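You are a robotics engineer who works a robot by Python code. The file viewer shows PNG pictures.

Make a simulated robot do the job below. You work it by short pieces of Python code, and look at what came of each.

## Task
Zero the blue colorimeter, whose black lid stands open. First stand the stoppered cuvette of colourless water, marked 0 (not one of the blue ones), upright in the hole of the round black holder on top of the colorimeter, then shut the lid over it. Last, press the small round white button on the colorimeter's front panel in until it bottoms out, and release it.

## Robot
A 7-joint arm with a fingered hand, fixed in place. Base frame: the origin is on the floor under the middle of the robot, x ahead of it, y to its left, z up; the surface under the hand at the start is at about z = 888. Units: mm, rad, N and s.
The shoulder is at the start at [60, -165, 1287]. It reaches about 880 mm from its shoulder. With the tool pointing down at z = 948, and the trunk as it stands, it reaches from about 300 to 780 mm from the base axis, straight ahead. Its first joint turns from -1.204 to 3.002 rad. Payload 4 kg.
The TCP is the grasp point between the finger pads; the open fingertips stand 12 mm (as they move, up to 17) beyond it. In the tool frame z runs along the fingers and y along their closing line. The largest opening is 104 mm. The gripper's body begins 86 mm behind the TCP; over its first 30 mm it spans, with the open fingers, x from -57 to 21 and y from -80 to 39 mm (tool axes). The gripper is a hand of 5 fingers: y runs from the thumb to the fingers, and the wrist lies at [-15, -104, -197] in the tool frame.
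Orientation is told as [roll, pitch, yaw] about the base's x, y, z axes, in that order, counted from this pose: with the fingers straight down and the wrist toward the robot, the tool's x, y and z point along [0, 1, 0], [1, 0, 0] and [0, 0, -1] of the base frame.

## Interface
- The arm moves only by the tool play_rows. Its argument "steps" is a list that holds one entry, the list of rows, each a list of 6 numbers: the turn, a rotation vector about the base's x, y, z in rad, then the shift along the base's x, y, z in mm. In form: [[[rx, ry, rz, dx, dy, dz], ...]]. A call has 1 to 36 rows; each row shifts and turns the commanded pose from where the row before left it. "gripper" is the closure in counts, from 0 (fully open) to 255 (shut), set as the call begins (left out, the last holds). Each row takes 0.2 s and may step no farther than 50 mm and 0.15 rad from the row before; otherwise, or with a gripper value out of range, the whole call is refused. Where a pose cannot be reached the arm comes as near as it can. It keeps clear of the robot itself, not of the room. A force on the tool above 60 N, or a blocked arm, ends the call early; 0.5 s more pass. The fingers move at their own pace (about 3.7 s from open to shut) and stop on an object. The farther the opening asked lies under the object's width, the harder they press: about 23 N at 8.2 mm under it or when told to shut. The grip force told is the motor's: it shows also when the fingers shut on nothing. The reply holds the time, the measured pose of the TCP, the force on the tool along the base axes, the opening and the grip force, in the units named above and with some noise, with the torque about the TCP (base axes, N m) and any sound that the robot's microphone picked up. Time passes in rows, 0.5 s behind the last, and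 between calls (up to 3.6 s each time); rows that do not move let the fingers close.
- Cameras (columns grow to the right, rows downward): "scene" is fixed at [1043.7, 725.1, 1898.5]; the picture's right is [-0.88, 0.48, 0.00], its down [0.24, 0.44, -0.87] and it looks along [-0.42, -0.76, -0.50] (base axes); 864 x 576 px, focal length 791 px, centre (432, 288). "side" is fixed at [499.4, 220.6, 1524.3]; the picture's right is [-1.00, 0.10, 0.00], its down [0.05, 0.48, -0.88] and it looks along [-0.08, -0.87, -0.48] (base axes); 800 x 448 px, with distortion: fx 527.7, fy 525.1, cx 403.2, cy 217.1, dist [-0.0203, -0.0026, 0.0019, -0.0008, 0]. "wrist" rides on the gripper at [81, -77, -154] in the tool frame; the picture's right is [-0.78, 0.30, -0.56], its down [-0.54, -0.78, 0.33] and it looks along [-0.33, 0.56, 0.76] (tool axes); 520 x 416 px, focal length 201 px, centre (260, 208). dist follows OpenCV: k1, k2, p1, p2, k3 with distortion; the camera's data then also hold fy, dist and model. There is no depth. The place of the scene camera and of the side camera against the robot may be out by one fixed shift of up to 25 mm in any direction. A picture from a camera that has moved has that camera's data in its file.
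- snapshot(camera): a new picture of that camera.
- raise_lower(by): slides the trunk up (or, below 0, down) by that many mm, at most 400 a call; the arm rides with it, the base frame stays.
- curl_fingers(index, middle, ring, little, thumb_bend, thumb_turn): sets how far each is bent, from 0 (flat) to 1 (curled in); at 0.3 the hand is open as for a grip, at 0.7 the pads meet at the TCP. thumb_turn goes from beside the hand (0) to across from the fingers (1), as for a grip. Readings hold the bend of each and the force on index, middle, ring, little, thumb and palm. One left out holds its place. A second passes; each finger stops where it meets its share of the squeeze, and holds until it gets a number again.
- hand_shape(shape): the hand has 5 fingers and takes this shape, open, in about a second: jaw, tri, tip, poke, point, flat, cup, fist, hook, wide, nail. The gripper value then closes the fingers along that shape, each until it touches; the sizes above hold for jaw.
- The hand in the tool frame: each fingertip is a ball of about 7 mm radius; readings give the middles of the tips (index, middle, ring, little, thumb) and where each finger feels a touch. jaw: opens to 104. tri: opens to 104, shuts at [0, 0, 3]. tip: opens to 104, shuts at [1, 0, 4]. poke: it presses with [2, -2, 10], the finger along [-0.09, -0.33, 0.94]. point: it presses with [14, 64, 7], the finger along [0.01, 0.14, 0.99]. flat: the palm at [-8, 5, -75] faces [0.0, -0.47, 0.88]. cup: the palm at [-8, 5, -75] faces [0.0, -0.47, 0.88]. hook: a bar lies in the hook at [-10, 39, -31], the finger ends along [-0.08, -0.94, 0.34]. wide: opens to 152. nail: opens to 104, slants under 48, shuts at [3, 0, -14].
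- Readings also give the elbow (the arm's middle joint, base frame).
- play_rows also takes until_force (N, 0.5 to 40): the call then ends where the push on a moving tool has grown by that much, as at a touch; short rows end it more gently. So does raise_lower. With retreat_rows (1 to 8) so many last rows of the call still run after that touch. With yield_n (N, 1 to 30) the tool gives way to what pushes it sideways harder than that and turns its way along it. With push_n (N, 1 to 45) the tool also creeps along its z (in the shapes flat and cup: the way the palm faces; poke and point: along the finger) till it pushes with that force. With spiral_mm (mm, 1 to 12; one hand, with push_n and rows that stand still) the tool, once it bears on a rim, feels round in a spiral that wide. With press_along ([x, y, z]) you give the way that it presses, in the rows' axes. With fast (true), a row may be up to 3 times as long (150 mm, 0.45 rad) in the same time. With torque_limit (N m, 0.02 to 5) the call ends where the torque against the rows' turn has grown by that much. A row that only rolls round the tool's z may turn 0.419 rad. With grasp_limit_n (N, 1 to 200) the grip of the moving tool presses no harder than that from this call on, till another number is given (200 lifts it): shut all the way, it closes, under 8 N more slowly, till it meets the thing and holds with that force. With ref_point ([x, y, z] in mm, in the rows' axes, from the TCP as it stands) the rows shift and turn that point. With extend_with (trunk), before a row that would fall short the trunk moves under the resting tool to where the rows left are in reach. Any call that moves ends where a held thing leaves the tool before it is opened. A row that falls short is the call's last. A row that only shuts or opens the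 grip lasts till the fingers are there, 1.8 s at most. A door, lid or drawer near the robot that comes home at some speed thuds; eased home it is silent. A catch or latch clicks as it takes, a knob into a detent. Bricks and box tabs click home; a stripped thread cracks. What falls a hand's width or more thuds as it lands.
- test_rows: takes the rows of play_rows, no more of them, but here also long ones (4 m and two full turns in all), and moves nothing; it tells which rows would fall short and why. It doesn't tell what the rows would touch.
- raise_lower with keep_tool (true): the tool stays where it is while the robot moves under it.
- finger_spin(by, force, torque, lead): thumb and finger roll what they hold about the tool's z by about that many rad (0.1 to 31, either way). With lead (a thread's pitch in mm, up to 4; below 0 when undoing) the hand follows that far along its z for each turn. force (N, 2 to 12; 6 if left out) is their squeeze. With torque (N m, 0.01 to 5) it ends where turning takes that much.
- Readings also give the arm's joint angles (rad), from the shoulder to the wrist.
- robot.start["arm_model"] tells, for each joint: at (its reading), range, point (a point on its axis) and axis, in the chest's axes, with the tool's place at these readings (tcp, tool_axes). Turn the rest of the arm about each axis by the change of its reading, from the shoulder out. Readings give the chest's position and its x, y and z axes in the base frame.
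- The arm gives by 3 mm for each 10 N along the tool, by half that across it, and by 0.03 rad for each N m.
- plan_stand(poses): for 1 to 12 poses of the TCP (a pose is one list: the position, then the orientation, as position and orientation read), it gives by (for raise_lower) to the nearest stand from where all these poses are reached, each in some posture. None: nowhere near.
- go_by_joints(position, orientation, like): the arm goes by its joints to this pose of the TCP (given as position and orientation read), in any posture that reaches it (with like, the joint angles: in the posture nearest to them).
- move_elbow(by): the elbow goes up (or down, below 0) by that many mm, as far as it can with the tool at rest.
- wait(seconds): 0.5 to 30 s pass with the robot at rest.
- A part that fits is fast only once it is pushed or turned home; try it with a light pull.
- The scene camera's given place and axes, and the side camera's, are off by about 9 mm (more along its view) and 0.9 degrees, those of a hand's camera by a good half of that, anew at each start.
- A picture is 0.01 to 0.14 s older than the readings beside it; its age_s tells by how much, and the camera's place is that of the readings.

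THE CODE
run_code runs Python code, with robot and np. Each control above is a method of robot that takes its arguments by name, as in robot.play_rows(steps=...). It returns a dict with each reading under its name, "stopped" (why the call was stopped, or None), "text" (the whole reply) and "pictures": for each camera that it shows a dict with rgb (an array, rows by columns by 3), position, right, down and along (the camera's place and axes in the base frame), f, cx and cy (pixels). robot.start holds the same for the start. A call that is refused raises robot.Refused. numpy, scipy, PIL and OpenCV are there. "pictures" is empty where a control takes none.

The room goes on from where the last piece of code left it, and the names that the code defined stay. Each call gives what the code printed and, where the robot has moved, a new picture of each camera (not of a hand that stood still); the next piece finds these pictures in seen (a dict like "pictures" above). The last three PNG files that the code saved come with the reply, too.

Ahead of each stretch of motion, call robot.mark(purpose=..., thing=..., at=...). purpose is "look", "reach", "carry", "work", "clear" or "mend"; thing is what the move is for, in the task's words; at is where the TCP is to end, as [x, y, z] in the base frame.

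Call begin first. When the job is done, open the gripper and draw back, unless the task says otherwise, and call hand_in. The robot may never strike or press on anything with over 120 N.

Request:
begin()

```text
The code runs in /workdir/runs/start0.
time_s: 0.0
position: [275.7, -386.7, 1252.9]
orientation: [-0.001, -0.002, 0.0]
force: [0.3, -0.8, -0.8]
wrist_torque: [-0.02, 0.0, 0.02]
opening: 103.8
grip_force: 0.1
shape: jaw
bend: [0.3, 0.3, 0.3, 0.3, 0.3, 0.97]
finger forces: [0.0, 0.0, 0.1, 0.1, 0.0, 0.0]
fingertips: [[6.3, 57.6, 3.0], [-10.4, 58.9, 3.4], [-28.0, 59.1, 0.0], [-43.1, 56.8, -18.9], [0.3, -59.3, 2.4]]
joint angles: [1.595, 2.107, -0.932, 2.307, 1.85, -1.433, 0.278]
elbow: [-100.9, -467.1, 1295.3]
trunk travel left (down, up): [-782.0, 128.0]
chest position: [-0.7, -4.9, 1288.1]
chest axes: [[1.0, 0.0, 0.0001], [0.0, 1.0, 0.0038], [-0.0001, -0.0038, 1.0]]
at 0 s; pictures: scene, wrist, side
```

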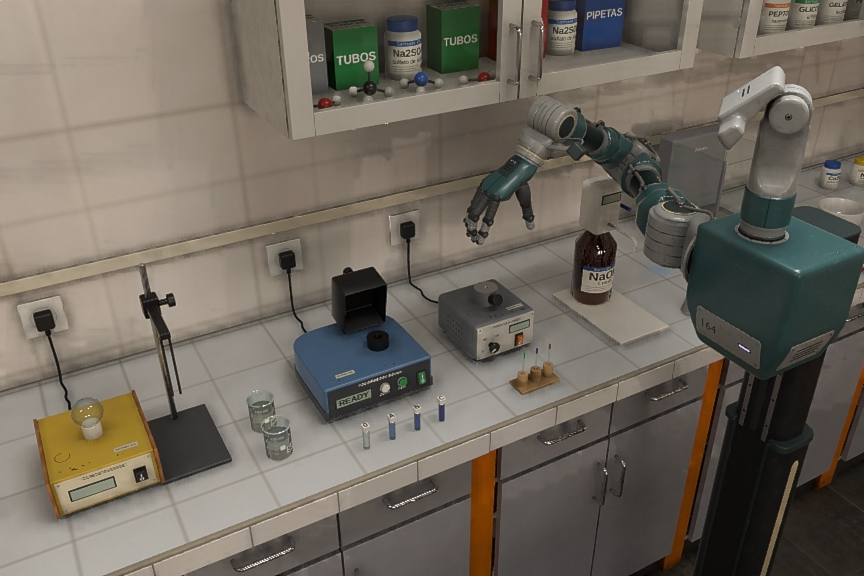

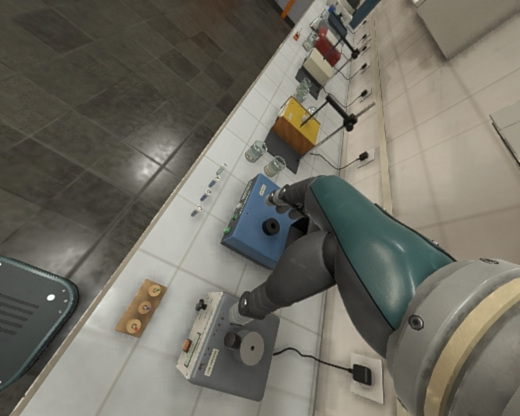

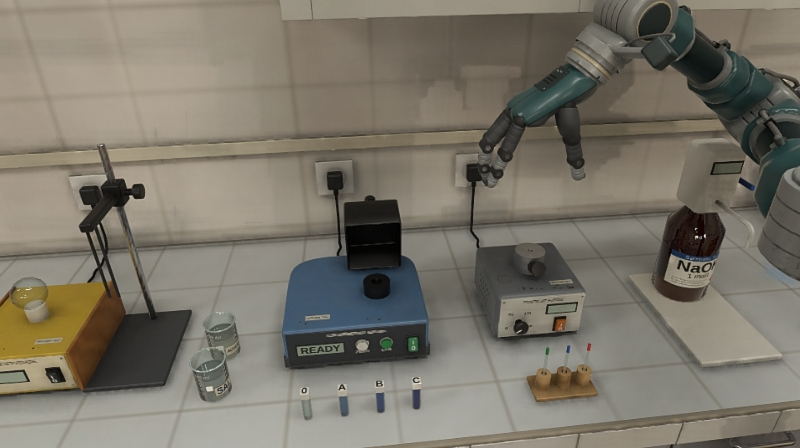

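```python
from PIL import Image
import cv2, json
S=robot.start
print(S.keys())
for k,v in S['pictures'].items():
    print(k,{a:(b if a!='rgb' else b.shape) for a,b in v.items()})
print(S['arm_model'])
def crop(p,box,scale,name):
    im=Image.fromarray(p['rgb']).crop(box)
    im=im.resize((int(im.width*scale),int(im.height*scale)),Image.BICUBIC)
    im.save(name)
crop(S['pictures']['side'],(270,180,450,430),5,'a.png')
crop(S['pictures']['scene'],(280,255,460,465),5,'b.png')
crop(S['pictures']['wrist'],(170,140,330,290),6,'c.png')
```

```text
dict_keys(['stopped', 'text', 'time_s', 'position', 'orientation', 'force', 'wrist_torque', 'opening', 'grip_force', 'shape', 'bend', 'finger forces', 'fingertips', 'joint angles', 'elbow', 'trunk travel left (down, up)', 'chest position', 'chest axes', 'pictures', 'arm_model'])
scene {'position': array([1043.7,  725.1, 1898.5]), 'right': array([-0.8751,  0.4839,  0.    ]), 'down': array([ 0.2419,  0.4375, -0.866 ]), 'along': array([-0.4191, -0.7579, -0.5   ]), 'f': 791.3, 'cx': 432.0, 'cy': 288.0, 'age_s': 0.114, 'rgb': (576, 864, 3)}
wrist {'position': array([ 199.2, -304.9, 1405.1]), 'right': array([ 0.2951, -0.7753,  0.5584]), 'down': array([-0.7767, -0.5351, -0.3325]), 'along': array([ 0.5566, -0.3355, -0.7601]), 'f': 200.7, 'cx': 260.0, 'cy': 208.0, 'age_s': 0.124, 'rgb': (416, 520, 3)}
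side {'position': array([ 499.4,  220.6, 1524.3]), 'right': array([-0.9953,  0.0965,  0.    ]), 'down': array([ 0.0466,  0.4808, -0.8756]), 'along': array([-0.0845, -0.8715, -0.483 ]), 'f': 527.7, 'cx': 403.2, 'cy': 217.1, 'fy': 525.1, 'dist': array([-0.0203, -0.0026,  0.0019, -0.0008,  0.    ]), 'model': 'radial', 'age_s': 0.118, 'rgb': (448, 800, 3)}
{'at': [1.59575, 2.10661, -0.93218, 2.3068, 1.84953, -1.43379, 0.27768], 'range': [[-1.15192, 2.96706], [-0.40143, 2.56563], [-2.56563, 2.56563], [0.03491, 2.51327], [-2.86234, 2.86234], [-2.00713, 2.00713], [-3.00197, 3.00197]], 'point': [[60.2, -90.1, 0.2], [60.2, -160.1, 0.5], [8.1, -247.8, -0.4], [-99.8, -460.6, 9.6], [-12.0, -450.6, 65.0], [171.5, -390.7, 165.5], [204.6, -391.1, 121.6]], 'axis': [[0.0, -1.0, 0.0038], [0.0248, -0.0038, -0.9997], [-0.5103, -0.8599, -0.0094], [-0.5324, 0.3074, 0.7887], [0.8431, 0.2753, 0.4619], [0.2187, -0.9603, 0.1731], [0.6018, -0.0069, -0.7987]], 'slides': [False, False, False, False, False, False, False], 'tcp': [275.9, -377.4, -31.8], 'tool_axes': [[0.0002, 1.0, -0.0085], [1.0, -0.0002, -0.0001], [-0.0001, -0.0085, -1.0]]}
at 0 s; pictures: a.png, b.png, c.png
```

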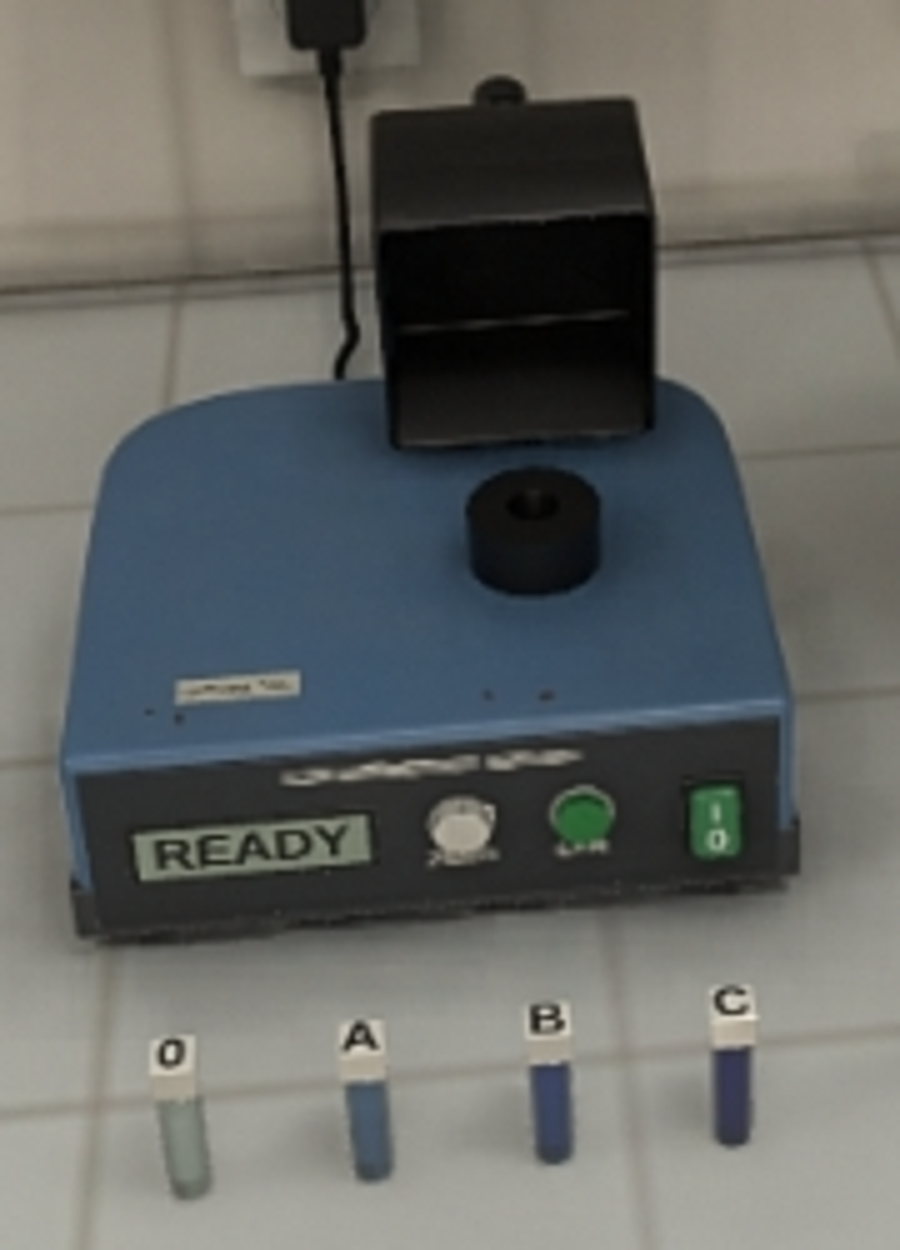

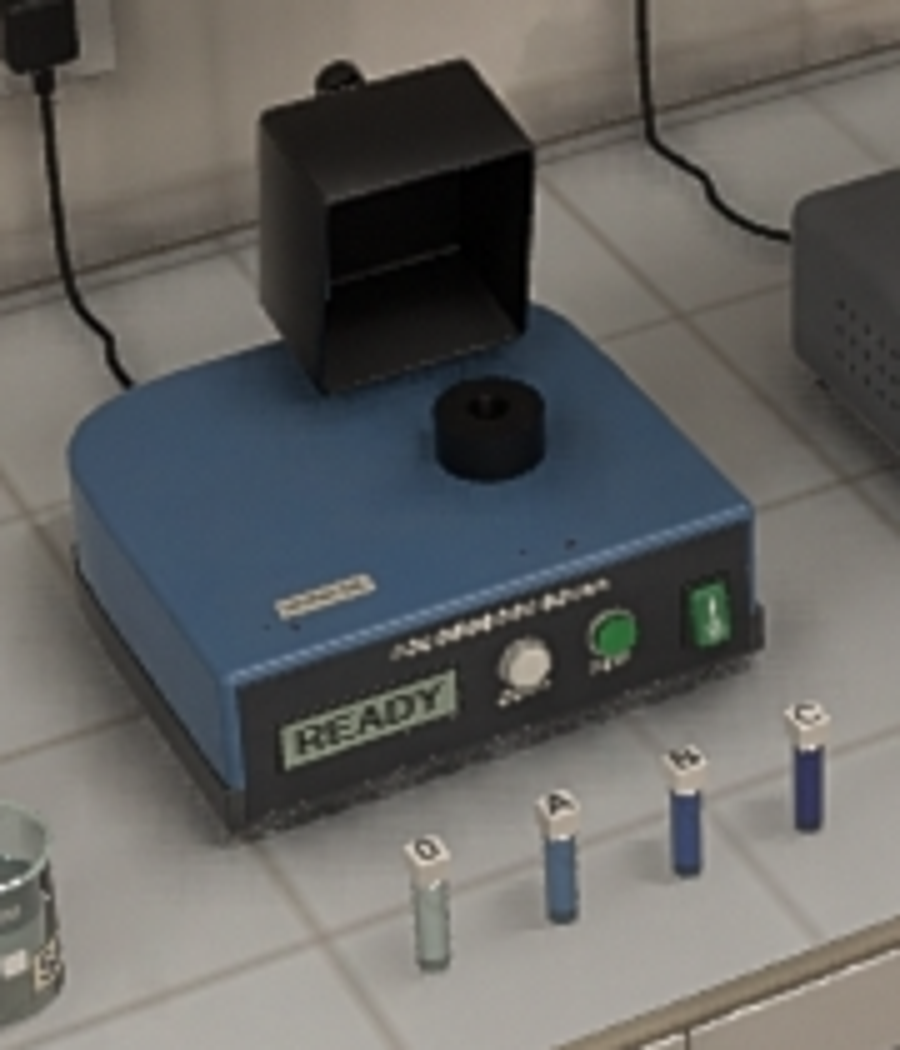

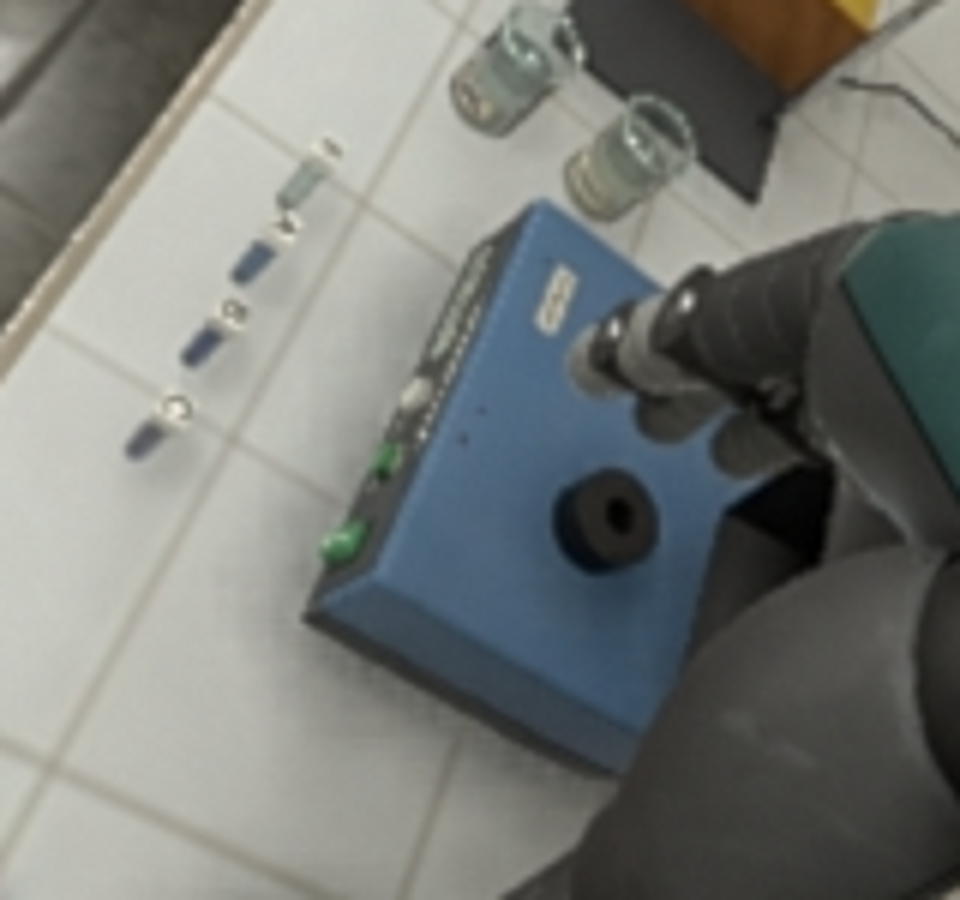

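```python
from scipy.spatial.transform import Rotation as Rot
from scipy.optimize import least_squares
def avg(cam,n=8):
    ps=[robot.snapshot(camera=cam)['pictures'][cam] for i in range(n)]
    p=dict(ps[-1]); p['rgbf']=np.mean([q['rgb'].astype(float) for q in ps],0)
    p['rgb']=p['rgbf'].round().astype(np.uint8)
    for k in ['position','right','down','along']:
        p[k]=np.mean([q[k] for q in ps],0)
    return p
P0={c:avg(c) for c in ['scene','side','wrist']}
def zoom(p,box,scale,name,gamma=1.0,marks=None,grid=10):
    a=p.get('rgbf',p['rgb']).astype(np.float32)
    x0,y0,x1,y1=box
    a=a[y0:y1,x0:x1]
    a=255*(np.clip(a,0,255)/255)**gamma
    a=cv2.resize(a,None,fx=scale,fy=scale,interpolation=cv2.INTER_CUBIC)
    a=np.ascontiguousarray(np.clip(a,0,255).astype(np.uint8))
    if grid:
        for x in range((x0//grid+1)*grid,x1,grid):
            X=int((x-x0+0.5)*scale); cv2.line(a,(X,0),(X,8),(255,255,0),1); cv2.putText(a,str(x),(X-12,20),0,0.4,(255,255,0),1)
        for y in range((y0//grid+1)*grid,y1,grid):
            Y=int((y-y0+0.5)*scale); cv2.line(a,(0,Y),(8,Y),(255,255,0),1); cv2.putText(a,str(y),(10,Y+4),0,0.4,(255,255,0),1)
    for m in (marks if marks is not None else []):
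        X=int(round((m[0]-x0+0.5)*scale-0.5));Y=int(round((m[1]-y0+0.5)*scale-0.5))
        cv2.drawMarker(a,(X,Y),(255,0,0),cv2.MARKER_CROSS,9,1)
    Image.fromarray(a).save(name)
zoom(P0['side'],(285,325,435,430),8,'a.png')
zoom(P0['scene'],(345,365,455,455),10,'b.png')
zoom(P0['wrist'],(180,155,290,250),10,'c.png')
```

```text
at 0 s; pictures: a.png, b.png, c.png
```

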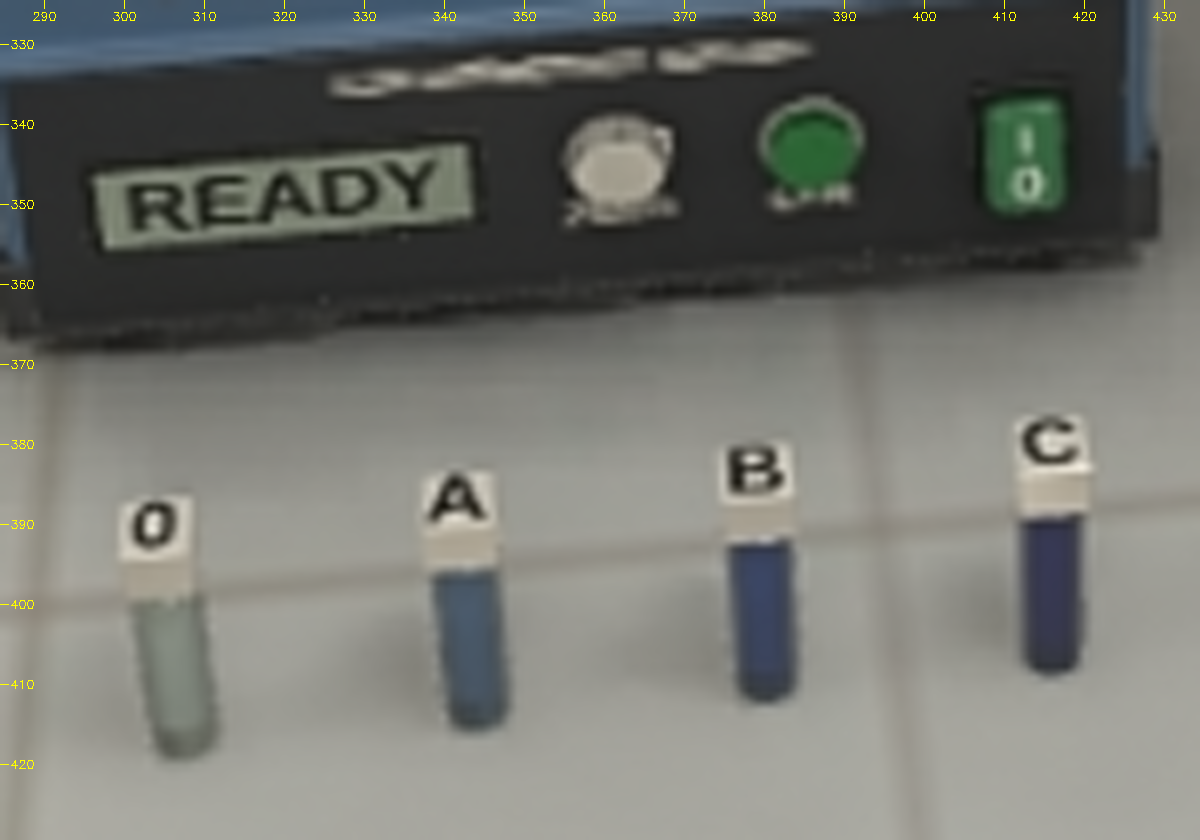

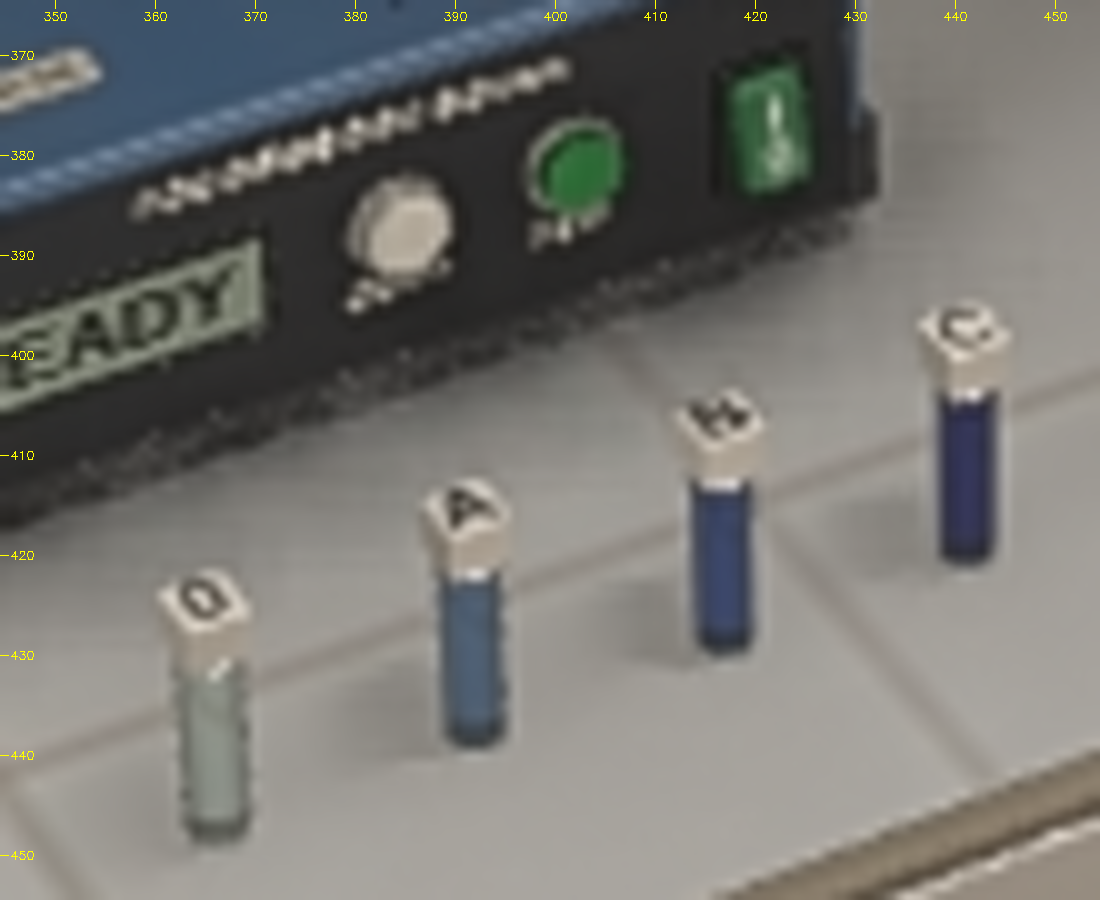

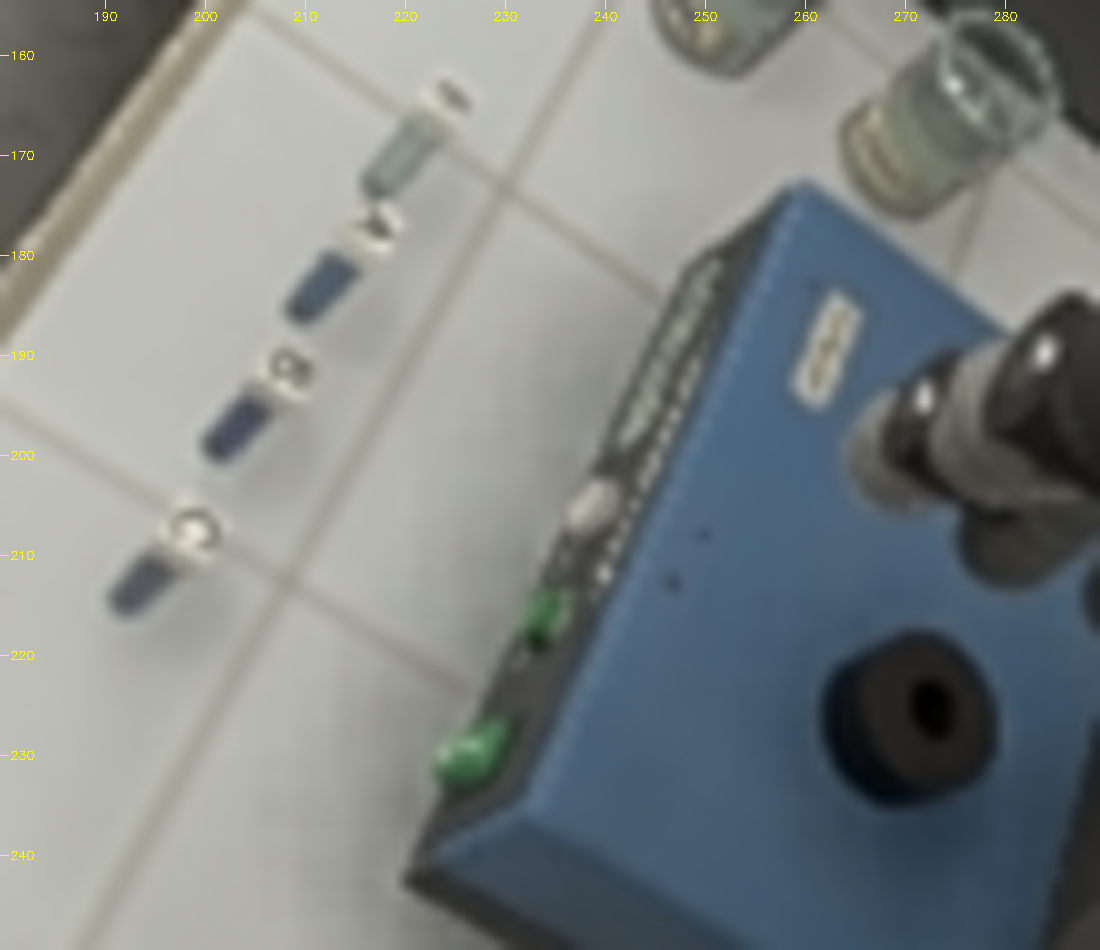

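```python
zoom(P0['side'],(330,188,420,308),9,'a.png',gamma=0.55)
zoom(P0['scene'],(320,258,410,358),10,'b.png',gamma=0.55)
zoom(P0['side'],(465,90,605,200),8,'c.png',gamma=0.8)
```

```text
at 0 s; pictures: a.png, b.png, c.png
```

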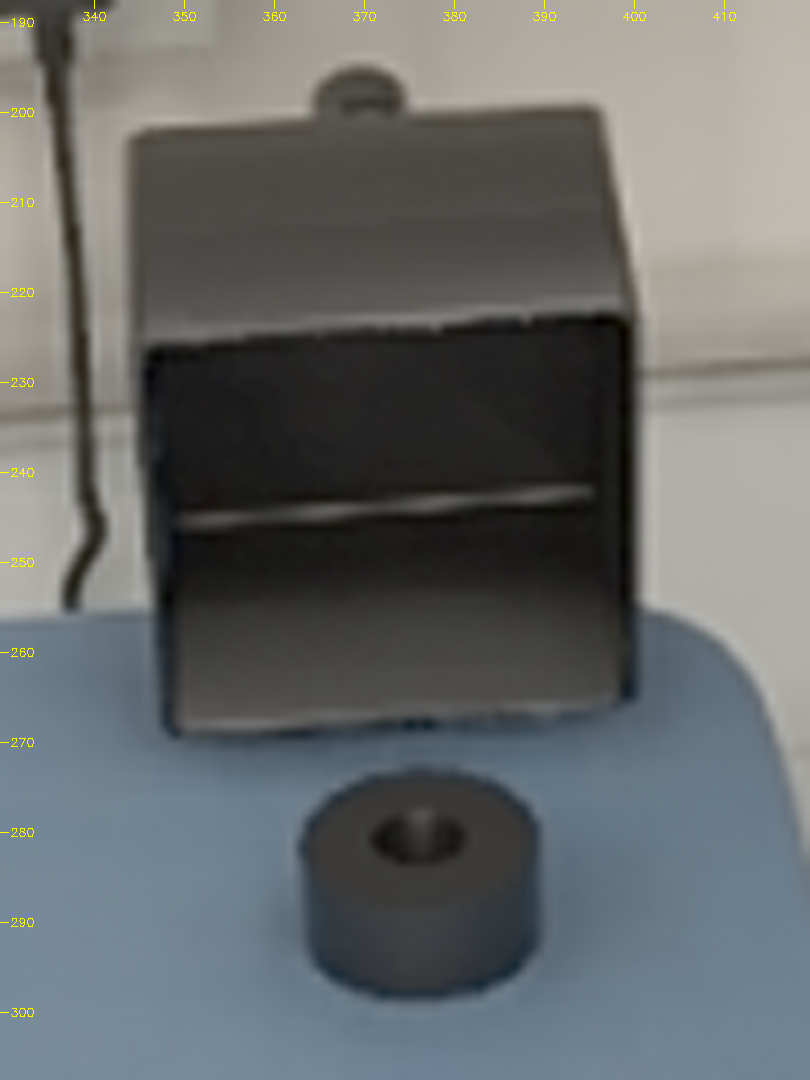

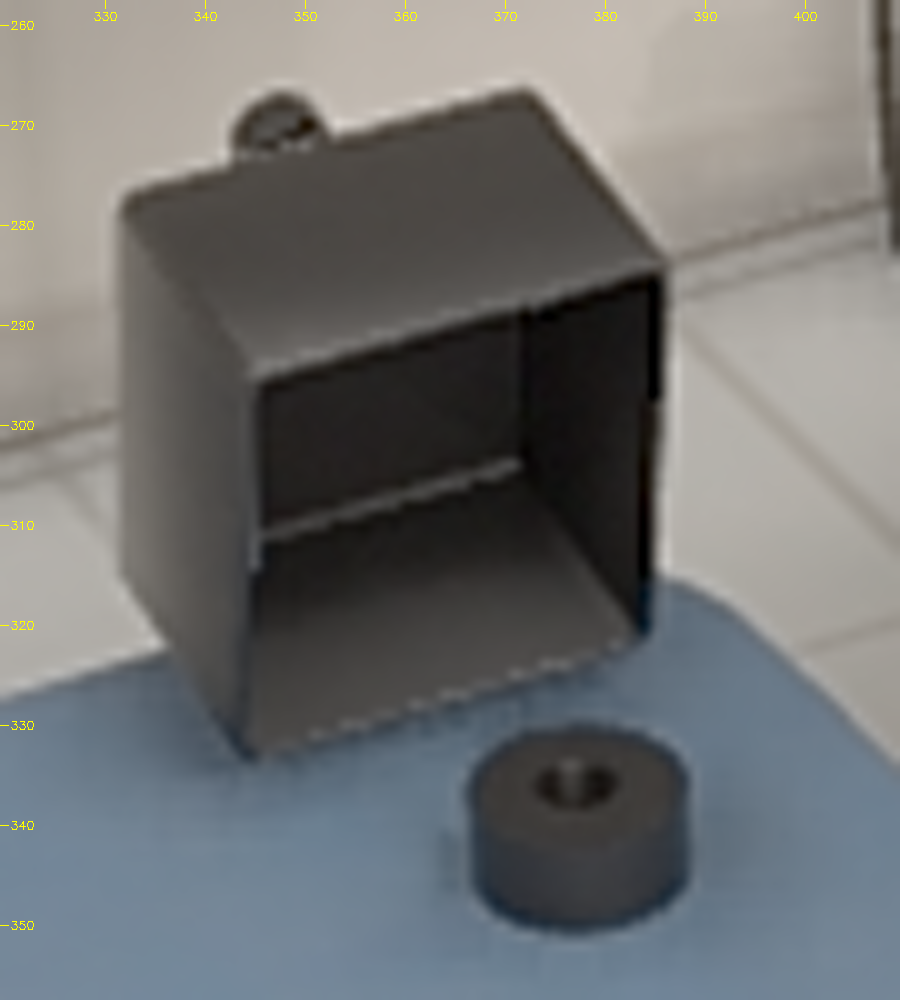

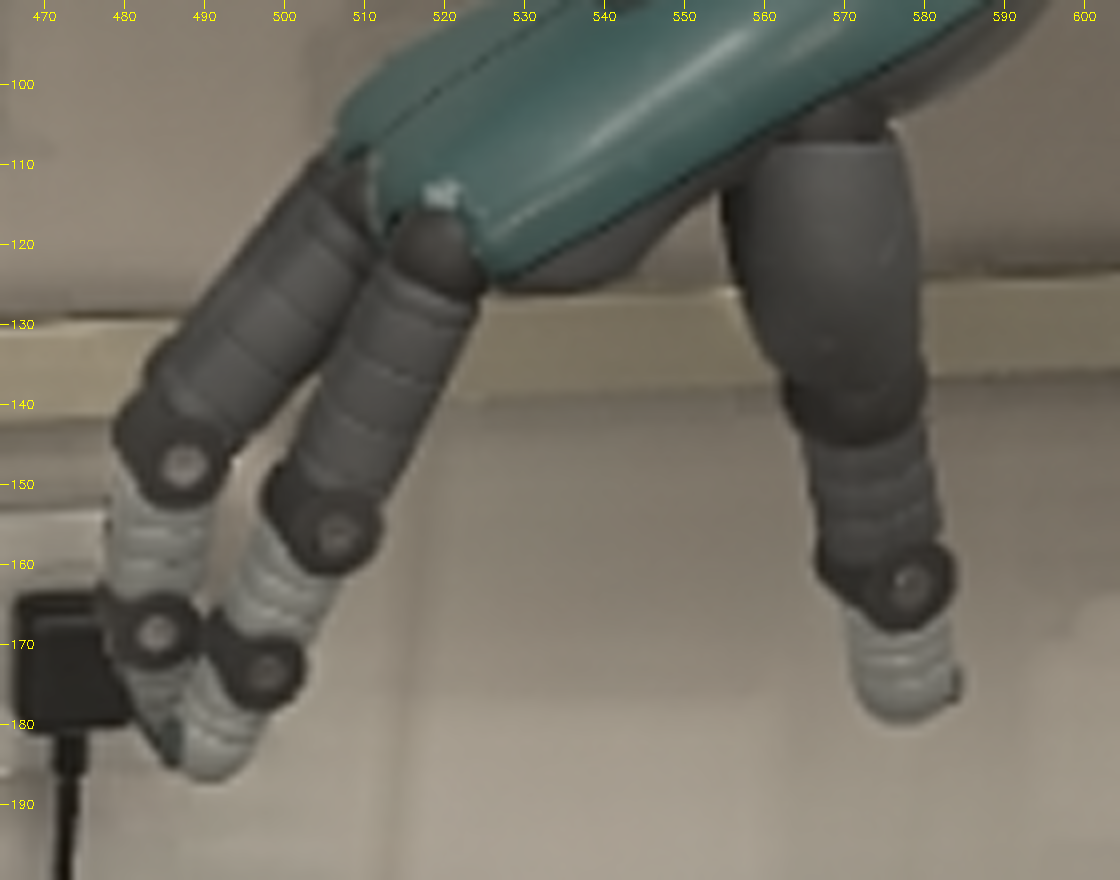

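```python
zoom(P0['scene'],(450,150,560,255),9,'a.png',gamma=0.8)
zoom(P0['wrist'],(100,130,400,416),4,'b.png',gamma=0.8,grid=20)
zoom(P0['side'],(460,220,620,420),6,'c.png',gamma=0.8)
```

```text
at 0 s; pictures: a.png, b.png, c.png
```

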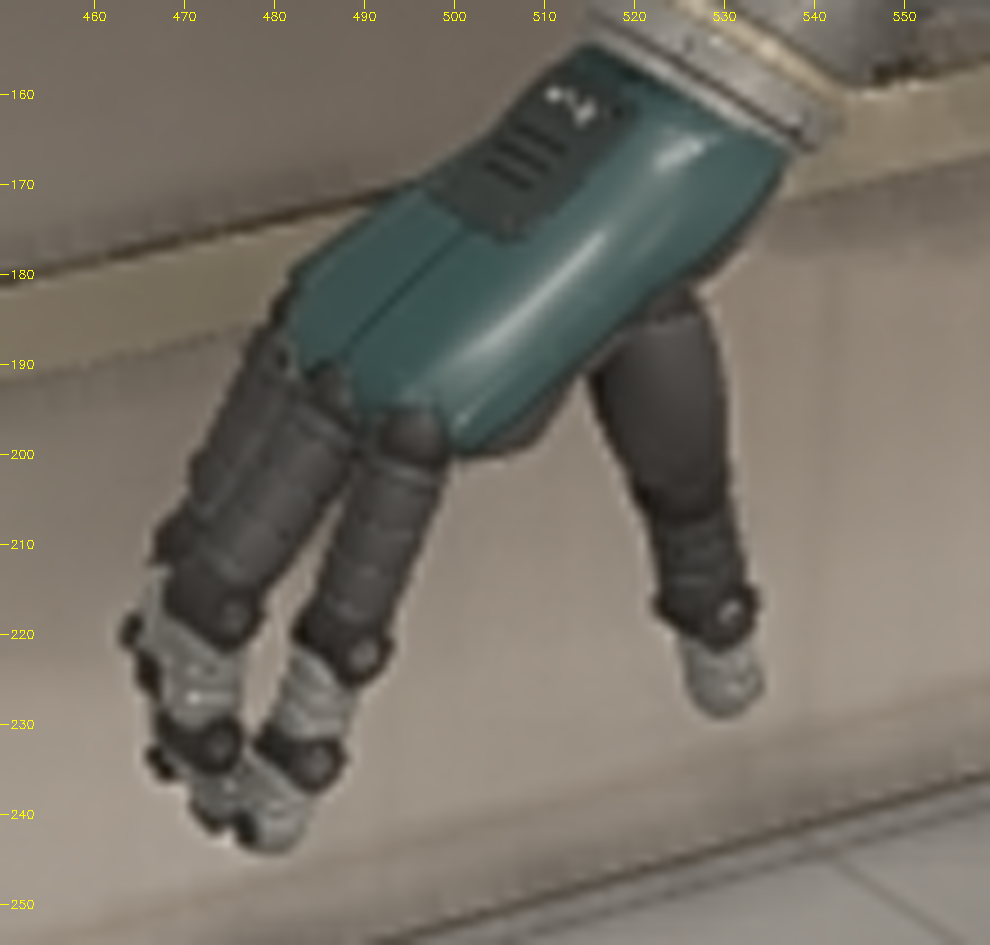

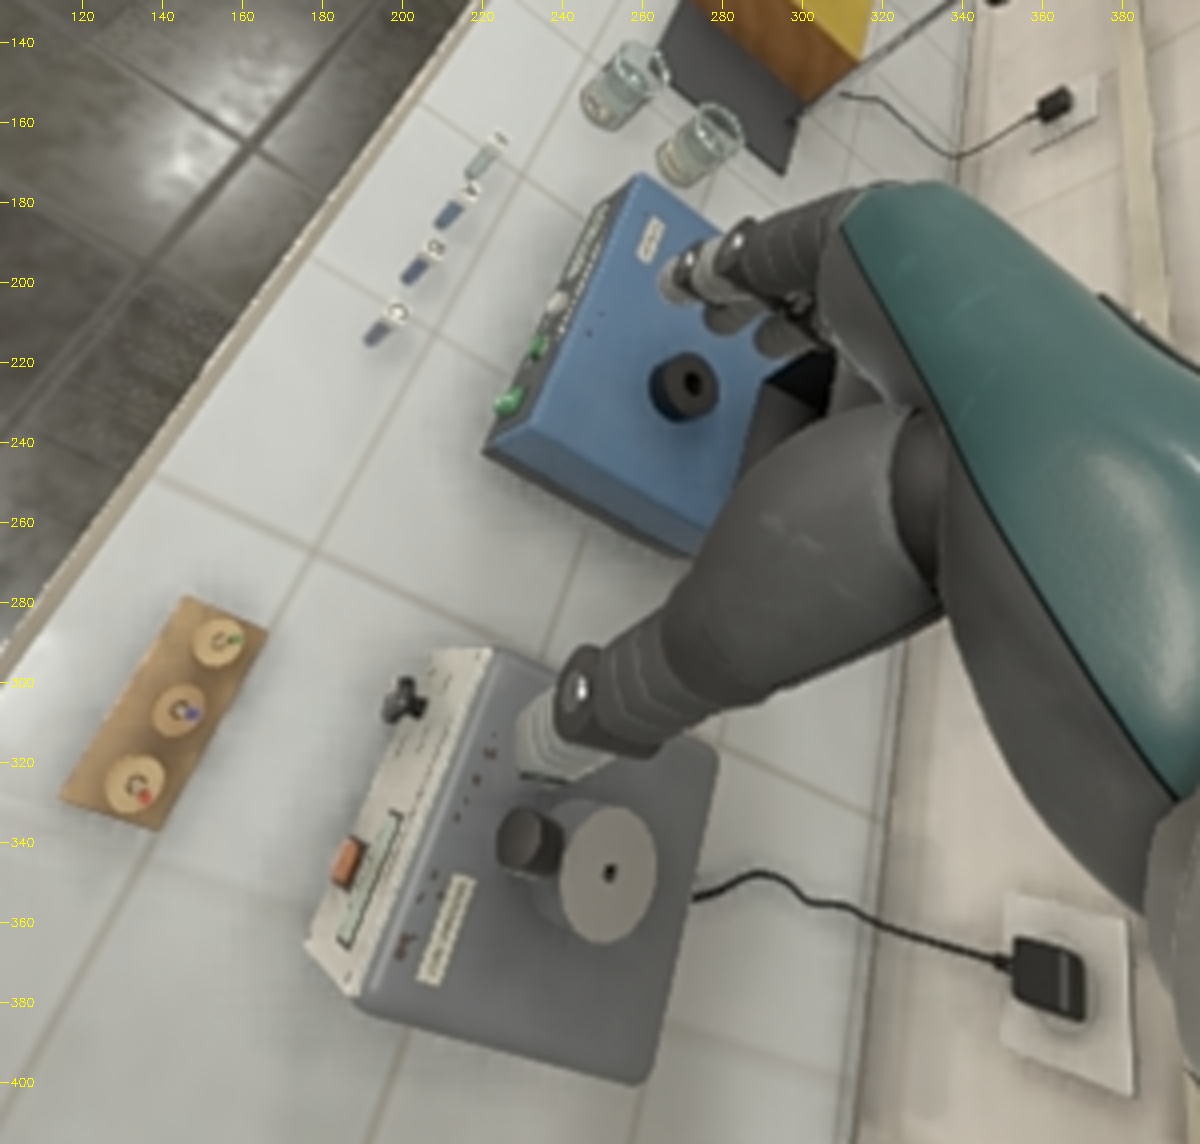

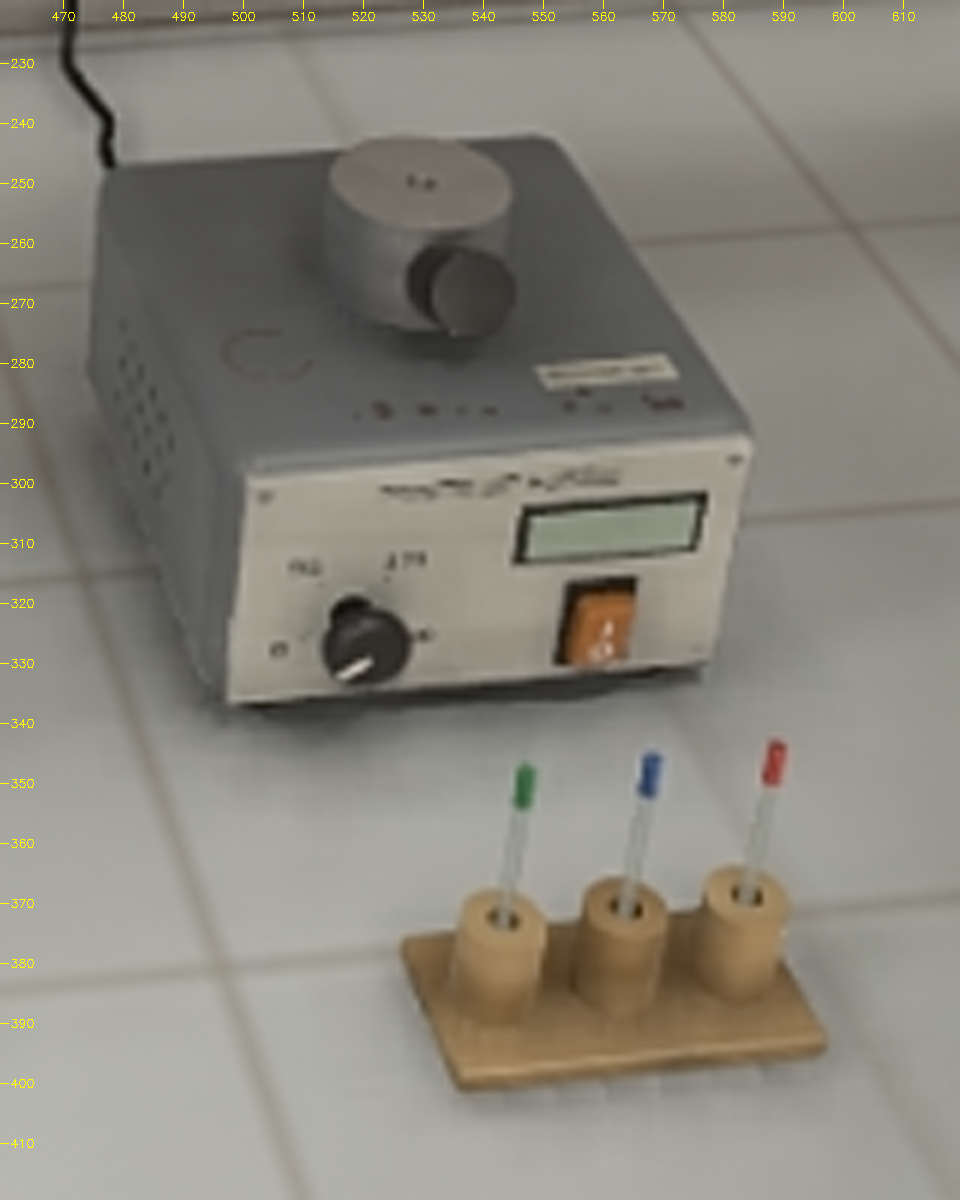

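```python
R0=np.array([[0,1,0],[1,0,0],[0,0,-1.]]).T
def Rtool(o): return Rot.from_euler('xyz',o).as_matrix()@R0
def rpy(R): return Rot.from_matrix(R@R0.T).as_euler('xyz')
def camR(p):
    M=np.array([p['right'],p['down'],p['along']]).T
    U,_,Vt=np.linalg.svd(M); return U@Vt
def cam_corr(p,d):
    R=camR(p); return p['position']+R@d[:3], R@Rot.from_rotvec(d[3:6]).as_matrix()
def proj(p,X,d=np.zeros(6)):
    c,R=cam_corr(p,d)
    q=(np.atleast_2d(X)-c)@R
    x=q[:,0]/q[:,2];y=q[:,1]/q[:,2]
    if 'dist' in p:
        k1,k2,p1,p2,k3=p['dist'];r2=x*x+y*y;g=1+k1*r2+k2*r2**2+k3*r2**3
        x,y=x*g+2*p1*x*y+p2*(r2+2*x*x),y*g+p1*(r2+2*y*y)+2*p2*x*y
    return np.squeeze(np.stack([p['f']*x+p['cx']-0.5,p.get('fy',p['f'])*y+p['cy']-0.5],1))
def ray(p,uv,d=np.zeros(6)):
    c,R=cam_corr(p,d)
    K=np.array([[p['f'],0,p['cx']-0.5],[0,p.get('fy',p['f']),p['cy']-0.5],[0,0,1]])
    n=cv2.undistortPoints(np.array([[uv]],float),K,p.get('dist',np.zeros(5)))[0,0]
    v=R@np.array([n[0],n[1],1]); return c,v/np.linalg.norm(v)
def tri(rs):
    A=np.zeros((3,3));b=np.zeros(3)
    for c,v in rs:
        M=np.eye(3)-np.outer(v,v);A+=M;b+=M@c
    return np.linalg.solve(A,b)
views={'side':('side',P0['side']),'scene':('scene',P0['scene']),'w0':('wrist',P0['wrist'])}
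obs={
'cap0':{'side':(303.9,390.1),'scene':(364.9,424.4),'w0':(224.7,164.2)},
'capA':{'side':(341.9,386.9),'scene':(391.2,415.2),'w0':(217.3,177.1)},
'capB':{'side':(379.0,383.3),'scene':(416.4,406.2),'w0':(208.6,191.3)},
'capC':{'side':(415.9,379.9),'scene':(441,397.2),'w0':(199,207.4)},
'bot0':{'side':(307.75,416.6),'scene':(366.2,446.9),'w0':(217.3,172.9)},
'botA':{'side':(344.25,413),'scene':(392,437.5),'w0':(209.7,185.5)},
'botB':{'side':(380.4,409.5),'scene':(416.9,428.3),'w0':(201.4,199.2)},
'botC':{'side':(416,406.1),'scene':(441.2,419.3),'w0':(192,214.6)},
'white':{'side':(361.6,346.0),'scene':(385.3,387.7),'w0':(238.3,204.8)},
'green':{'side':(386.25,344.0),'scene':(403.1,381.7)},
'hole':{'side':(376.05,280.5),'scene':(377.2,335.8),'w0':(272.6,225.4)},
't1':{'side':(289.75,400.4),'scene':(344,442),'w0':(230.2,173.4)},
't2':{'side':(395,390.25),'scene':(420,415),'w0':(208.4,212.7)},
't3':{'side':(496.8,381.3),'w0':(178.2,267.4)},
'spot1':{'side':(367.1,318.5),'scene':(384.1,364.9),'w0':(250,207.9)},
'spot2':{'side':(378.7,318.5),'scene':(393.6,363.3),'w0':(246.7,212.8)},
'label':{'side':(317.1,317.2),'scene':(344.5,373.9),'w0':(262.1,189.5)},
'ghole':{'side':(529.7,249.8),'w0':(251.75,347.75)},
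'lidFL':{'side':(345.3,225.8),'scene':(344.7,294.8)},
'lidFR':{'side':(400.3,222.0),'scene':(386.2,284.0)},
'lidBL':{'side':(343.7,202.2),'scene':(331.3,277.2)},
'lidBR':{'side':(396.2,199.0),'scene':(372.3,266.2)},
'lidHL':{'side':(348,269.8),'scene':(343.8,333.8)},
'lidHR':{'side':(400.2,265.7),'scene':(384.5,321.3)},
'knob':{'side':(369.5,199),'scene':(347.3,271.2)},
'dispTR':{'side':(343.25,342.4),'scene':(370.6,388.2)},
'dispBR':{'side':(343.75,351.6),'scene':(370.8,397)},
}
T0=np.array(S['position']);RT0=Rtool(S['orientation'])
ft=np.array(S['fingertips'])
known=[(T0+RT0@ft[4],{'side':(577.25,173.9),'scene':(529.9,225.3),'w0':(238.3,315.8)}),
       (T0+RT0@ft[0],{'side':(491.1,182),'scene':(479.5,240.6),'w0':(268.5,200.2)})]
for X,o in known:
    print(X,{v:(proj(views[v][1],X).round(1),o[v]) for v in o})
CI={'side':0,'scene':1,'wrist':2}
plane=['bot0','botA','botB','botC','t1','t2','t3']
def bundle(verbose=True):
    names=list(obs)
    X0=np.array([tri([ray(views[v][1],uv) for v,uv in obs[n].items()]) for n in names])
    wv=[v for v in views if views[v][0]=='wrist']
    nw=len(wv)
    def unpack(x):
        D=x[:18].reshape(3,6); sh=x[18:21]; zt=x[21]; W=x[22:22+6*nw].reshape(nw,6); X=x[22+6*nw:].reshape(-1,3)
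        return D,sh,zt,W,X
    def dv(D,W,v):
        d=D[CI[views[v][0]]]
        return d+W[wv.index(v)] if v in wv else d
    def res(x):
        D,sh,zt,W,X=unpack(x); r=[]
        for i,n in enumerate(names):
            for v,uv in obs[n].items(): r+=list((proj(views[v][1],X[i],dv(D,W,v))-uv)/0.4)
            if n in plane: r.append((X[i,2]-zt)/0.5)
        for a in '0ABC':
            r+=list((X[names.index('cap'+a),:2]-X[names.index('bot'+a),:2])/0.3)
        for Xk,o in known:
            for v,uv in o.items(): r+=list((proj(views[v][1],Xk,dv(D,W,v))-uv)/(1.0 if v in('side','scene') else 1.5))
        for c in ['side','scene']:
            d=D[CI[c]];R=camR(P0[c])
            r+=list((d[:3]-R.T@sh)/np.array([5,5,8]))+list(d[3:]/0.01)
        r+=list(D[2,:3]/3.5)+list(D[2,3:]/0.006)+list(sh/12)+[(zt-888)/3]
        r+=list((W/np.array([.4,.4,.4,.0015,.0015,.0015])).ravel())
        return np.array(r)
    x0=np.r_[np.zeros(21),888,np.zeros(6*nw),X0.ravel()]
    s=least_squares(res,x0,loss='soft_l1',f_scale=2,x_scale='jac')
    D,sh,zt,W,X=unpack(s.x)
    C=np.linalg.inv(s.jac.T@s.jac); sd=np.sqrt(np.diag(C))[22+6*nw:].reshape(-1,3)
    if verbose:
        print('cost',s.cost,'n',len(s.fun)-len(s.x));print(D.round(4),sh.round(1),zt)
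        for i,n in enumerate(names):
            print(n,X[i].round(1),sd[i].round(1),{v:(proj(views[v][1],X[i],dv(D,W,v))-uv).round(1).tolist() for v,uv in obs[n].items()})
    return D,dict(zip(names,X)),zt
np.set_printoptions(suppress=True,linewidth=160)
D,PT,zt=bundle()
```

```text
[ 216.40491919 -386.40240015 1250.38110608] {'side': (array([573.9, 166.9]), (577.25, 173.9)), 'scene': (array([528.8, 222. ]), (529.9, 225.3)), 'w0': (array([236. , 313.6]), (238.3, 315.8))}
[ 333.30589739 -380.40300315 1250.00890744] {'side': (array([487.1, 172.4]), (491.1, 182)), 'scene': (array([478.5, 236.6]), (479.5, 240.6)), 'w0': (array([270.1, 196.3]), (268.5, 200.2))}
cost 16.012849609974843 n 84
[[ -5.2291 -12.8046   2.6043   0.0013   0.0005   0.017 ]
 [ -5.0318  -8.7395  -0.988   -0.0007   0.001    0.0085]
 [ -0.2691  -3.4765  -4.1597   0.0009  -0.0017  -0.0009]] [ 3.3 -6.3  8.5] 888.5989129112901
cap0 [ 597.6 -351.1  944.5] [2.4 2.6 2.2] {'side': [-0.0, 0.0], 'scene': [-0.0, -0.0], 'w0': [0.1, 0.0]}
capA [ 542.6 -351.3  944.1] [2.1 2.5 2.1] {'side': [-0.1, -0.0], 'scene': [-0.1, -0.0], 'w0': [-0.2, 0.1]}
capB [ 488.  -351.4  944.4] [1.9 2.3 2.1] {'side': [0.0, 0.1], 'scene': [-0.0, -0.1], 'w0': [-0.0, 0.2]}
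capC [ 433.1 -351.4  944.6] [1.7 2.2 2.1] {'side': [0.1, -0.0], 'scene': [0.0, -0.0], 'w0': [-0.0, 0.2]}
bot0 [ 597.6 -351.1  888.7] [2.4 2.6 2.3] {'side': [0.0, -0.1], 'scene': [0.1, 0.3], 'w0': [-0.0, 0.1]}
botA [ 542.6 -351.3  888.7] [2.1 2.5 2.3] {'side': [0.1, -0.0], 'scene': [0.0, 0.1], 'w0': [0.1, -0.0]}
botB [ 487.9 -351.4  888.7] [1.9 2.3 2.3] {'side': [-0.0, 0.1], 'scene': [-0.0, 0.1], 'w0': [0.1, -0.0]}
botC [ 433.1 -351.4  888.7] [1.7 2.2 2.3] {'side': [0.1, 0.1], 'scene': [-0.1, 0.2], 'w0': [0.2, -0.1]}
white [ 510.4 -442.8  936.5] [2.  2.6 2.3] {'side': [0.2, -0.1], 'scene': [-0.2, 0.0], 'w0': [-0.1, -0.1]}
green [ 470.5 -441.   937.9] [1.9 3.4 3.1] {'side': [-0.0, -0.0], 'scene': [0.0, 0.0]}
hole [ 478.6 -539.2  995.4] [1.9 2.6 2.2] {'side': [0.1, 0.1], 'scene': [-0.0, 0.1], 'w0': [0.3, -0.1]}
t1 [ 627.7 -386.5  888.3] [2.6 2.8 2.3] {'side': [-0.3, -0.1], 'scene': [0.3, -0.2], 'w0': [-0.1, -0.2]}
t2 [ 462.3 -386.6  888.6] [1.9 2.4 2.3] {'side': [-0.0, 0.3], 'scene': [-0.2, -0.6], 'w0': [-0.3, 0.1]}
t3 [ 297.4 -386.7  888.5] [1.5 2.2 2.3] {'side': [-0.2, -0.2], 'w0': [-0.4, 0.0]}
spot1 [ 499.  -466.5  973.4] [1.9 2.5 2.2] {'side': [-0.1, -0.2], 'scene': [0.2, 0.2], 'w0': [0.1, 0.0]}
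spot2 [ 479.9 -463.1  973.6] [1.8 2.4 2.1] {'side': [0.1, 0.2], 'scene': [-0.1, -0.1], 'w0': [0.1, -0.1]}
label [ 580.4 -480.1  972.6] [2.3 2.7 2.2] {'side': [0.1, 0.1], 'scene': [-0.0, -0.0], 'w0': [0.1, -0.1]}
ghole [ 200.8 -559.4 1023.5] [1.5 3.  2.8] {'side': [0.1, 0.0], 'w0': [0.1, -0.0]}
lidFL [ 525.7 -585.7 1083.5] [2.1 3.9 2.7] {'side': [0.0, -0.4], 'scene': [0.1, 0.5]}
lidFR [ 430.2 -587.8 1081.9] [1.9 4.3 2.9] {'side': [-0.0, 0.0], 'scene': [-0.0, -0.0]}
lidBL [ 527.3 -650.1 1095.6] [2.2 4.4 2.8] {'side': [-0.0, 0.2], 'scene': [-0.0, -0.2]}
lidBR [ 431.  -652.4 1094.6] [2.1 4.9 3.1] {'side': [-0.0, 0.1], 'scene': [-0.0, -0.1]}
lidHL [ 527.5 -602.   980. ] [2.3 4.3 3.2] {'side': [-0.0, -0.3], 'scene': [0.1, 0.3]}
lidHR [ 430.5 -603.2  980. ] [2.1 4.7 3.6] {'side': [-0.0, -0.3], 'scene': [0.1, 0.3]}
knob [ 479.4 -676.9 1084.9] [2.2 4.9 3.1] {'side': [-0.0, 0.4], 'scene': [-0.0, -0.5]}
dispTR [ 539.9 -447.6  943.1] [2.1 3.3 2.8] {'side': [-0.0, -0.1], 'scene': [0.0, 0.1]}
dispBR [ 540.4 -448.6  921.6] [2.2 3.4 3. ] {'side': [0.1, 0.3], 'scene': [-0.1, -0.3]}
at 0 s; pictures: none, as the robot has not moved
```

```python
def T2(**kw):
    rs=[ray(views[v][1],uv,D[CI[views[v][0]]]) for v,uv in kw.items()]
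    X=tri(rs); return X.round(1),[round(float(np.linalg.norm(np.cross(X-c,v))),1) for c,v in rs]
def onz(v,uv,z):
    c,d=ray(views[v][1],uv,D[CI[views[v][0]]]); return (c+d*(z-c[2])/d[2]).round(1)
print('cab',T2(scene=(293,139),side=(282,20)))
print('wall base',onz('side',(300,236),888.6),'edge',onz('side',(600,422),888.6))
print('bottle base',T2(scene=(591,295),side=(680,287)))
for n,a,b in [('iMCP',(519,120),(495,198.5)),('iPIP',(504.3,154),(487.5,221)),('iDIP',(496.3,171.8),(482.7,233.8)),('mMCP',(509,113),(485,193)),('mPIP',(485.5,145),(473,216.5)),('mDIP',(482.5,167),(471.5,231.5)),('tIP',(574.8,161.5),(527.8,217.3)),('tMP',(571,138),(526,203)),('tCMC',(567,103),(523,183))]:
    X,e=T2(side=a,scene=b); print(n,(RT0.T@(X-T0)).round(1),e)
zoom(P0['side'],(560,0,800,320),4,'a.png',gamma=0.8,grid=20)
zoom(P0['scene'],(500,80,740,330),4,'b.png',gamma=0.8,grid=20)
```

```text
cab (array([ 594.8, -610.2, 1421.3]), [0.4, 0.4])
wall base [ 643.7 -893.   888.6] edge [ 166.6 -289.1  888.6]
bottle base (array([-130.4, -579.2,  894.9]), [0.6, 0.6])
iMCP [  9.8  29.9 -77.3] [1.1, 1.1]
iPIP [  7.8  43.4 -34. ] [0.4, 0.4]
iDIP [ 4.3 50.8 -8.6] [0.6, 0.6]
mMCP [-17.8  34.  -77.9] [0.5, 0.5]
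mPIP [-11.9  62.6 -39.5] [0.3, 0.3]
mDIP [-13.3  64.2  -8.8] [0.2, 0.2]
tIP [  0.1 -52.9 -15.8] [0.1, 0.1]
tMP [ 11.8 -37.9 -53. ] [0.1, 0.1]
tCMC [ 20.3 -22.6 -99.7] [0.6, 0.6]
at 0 s; pictures: a.png, b.png
```

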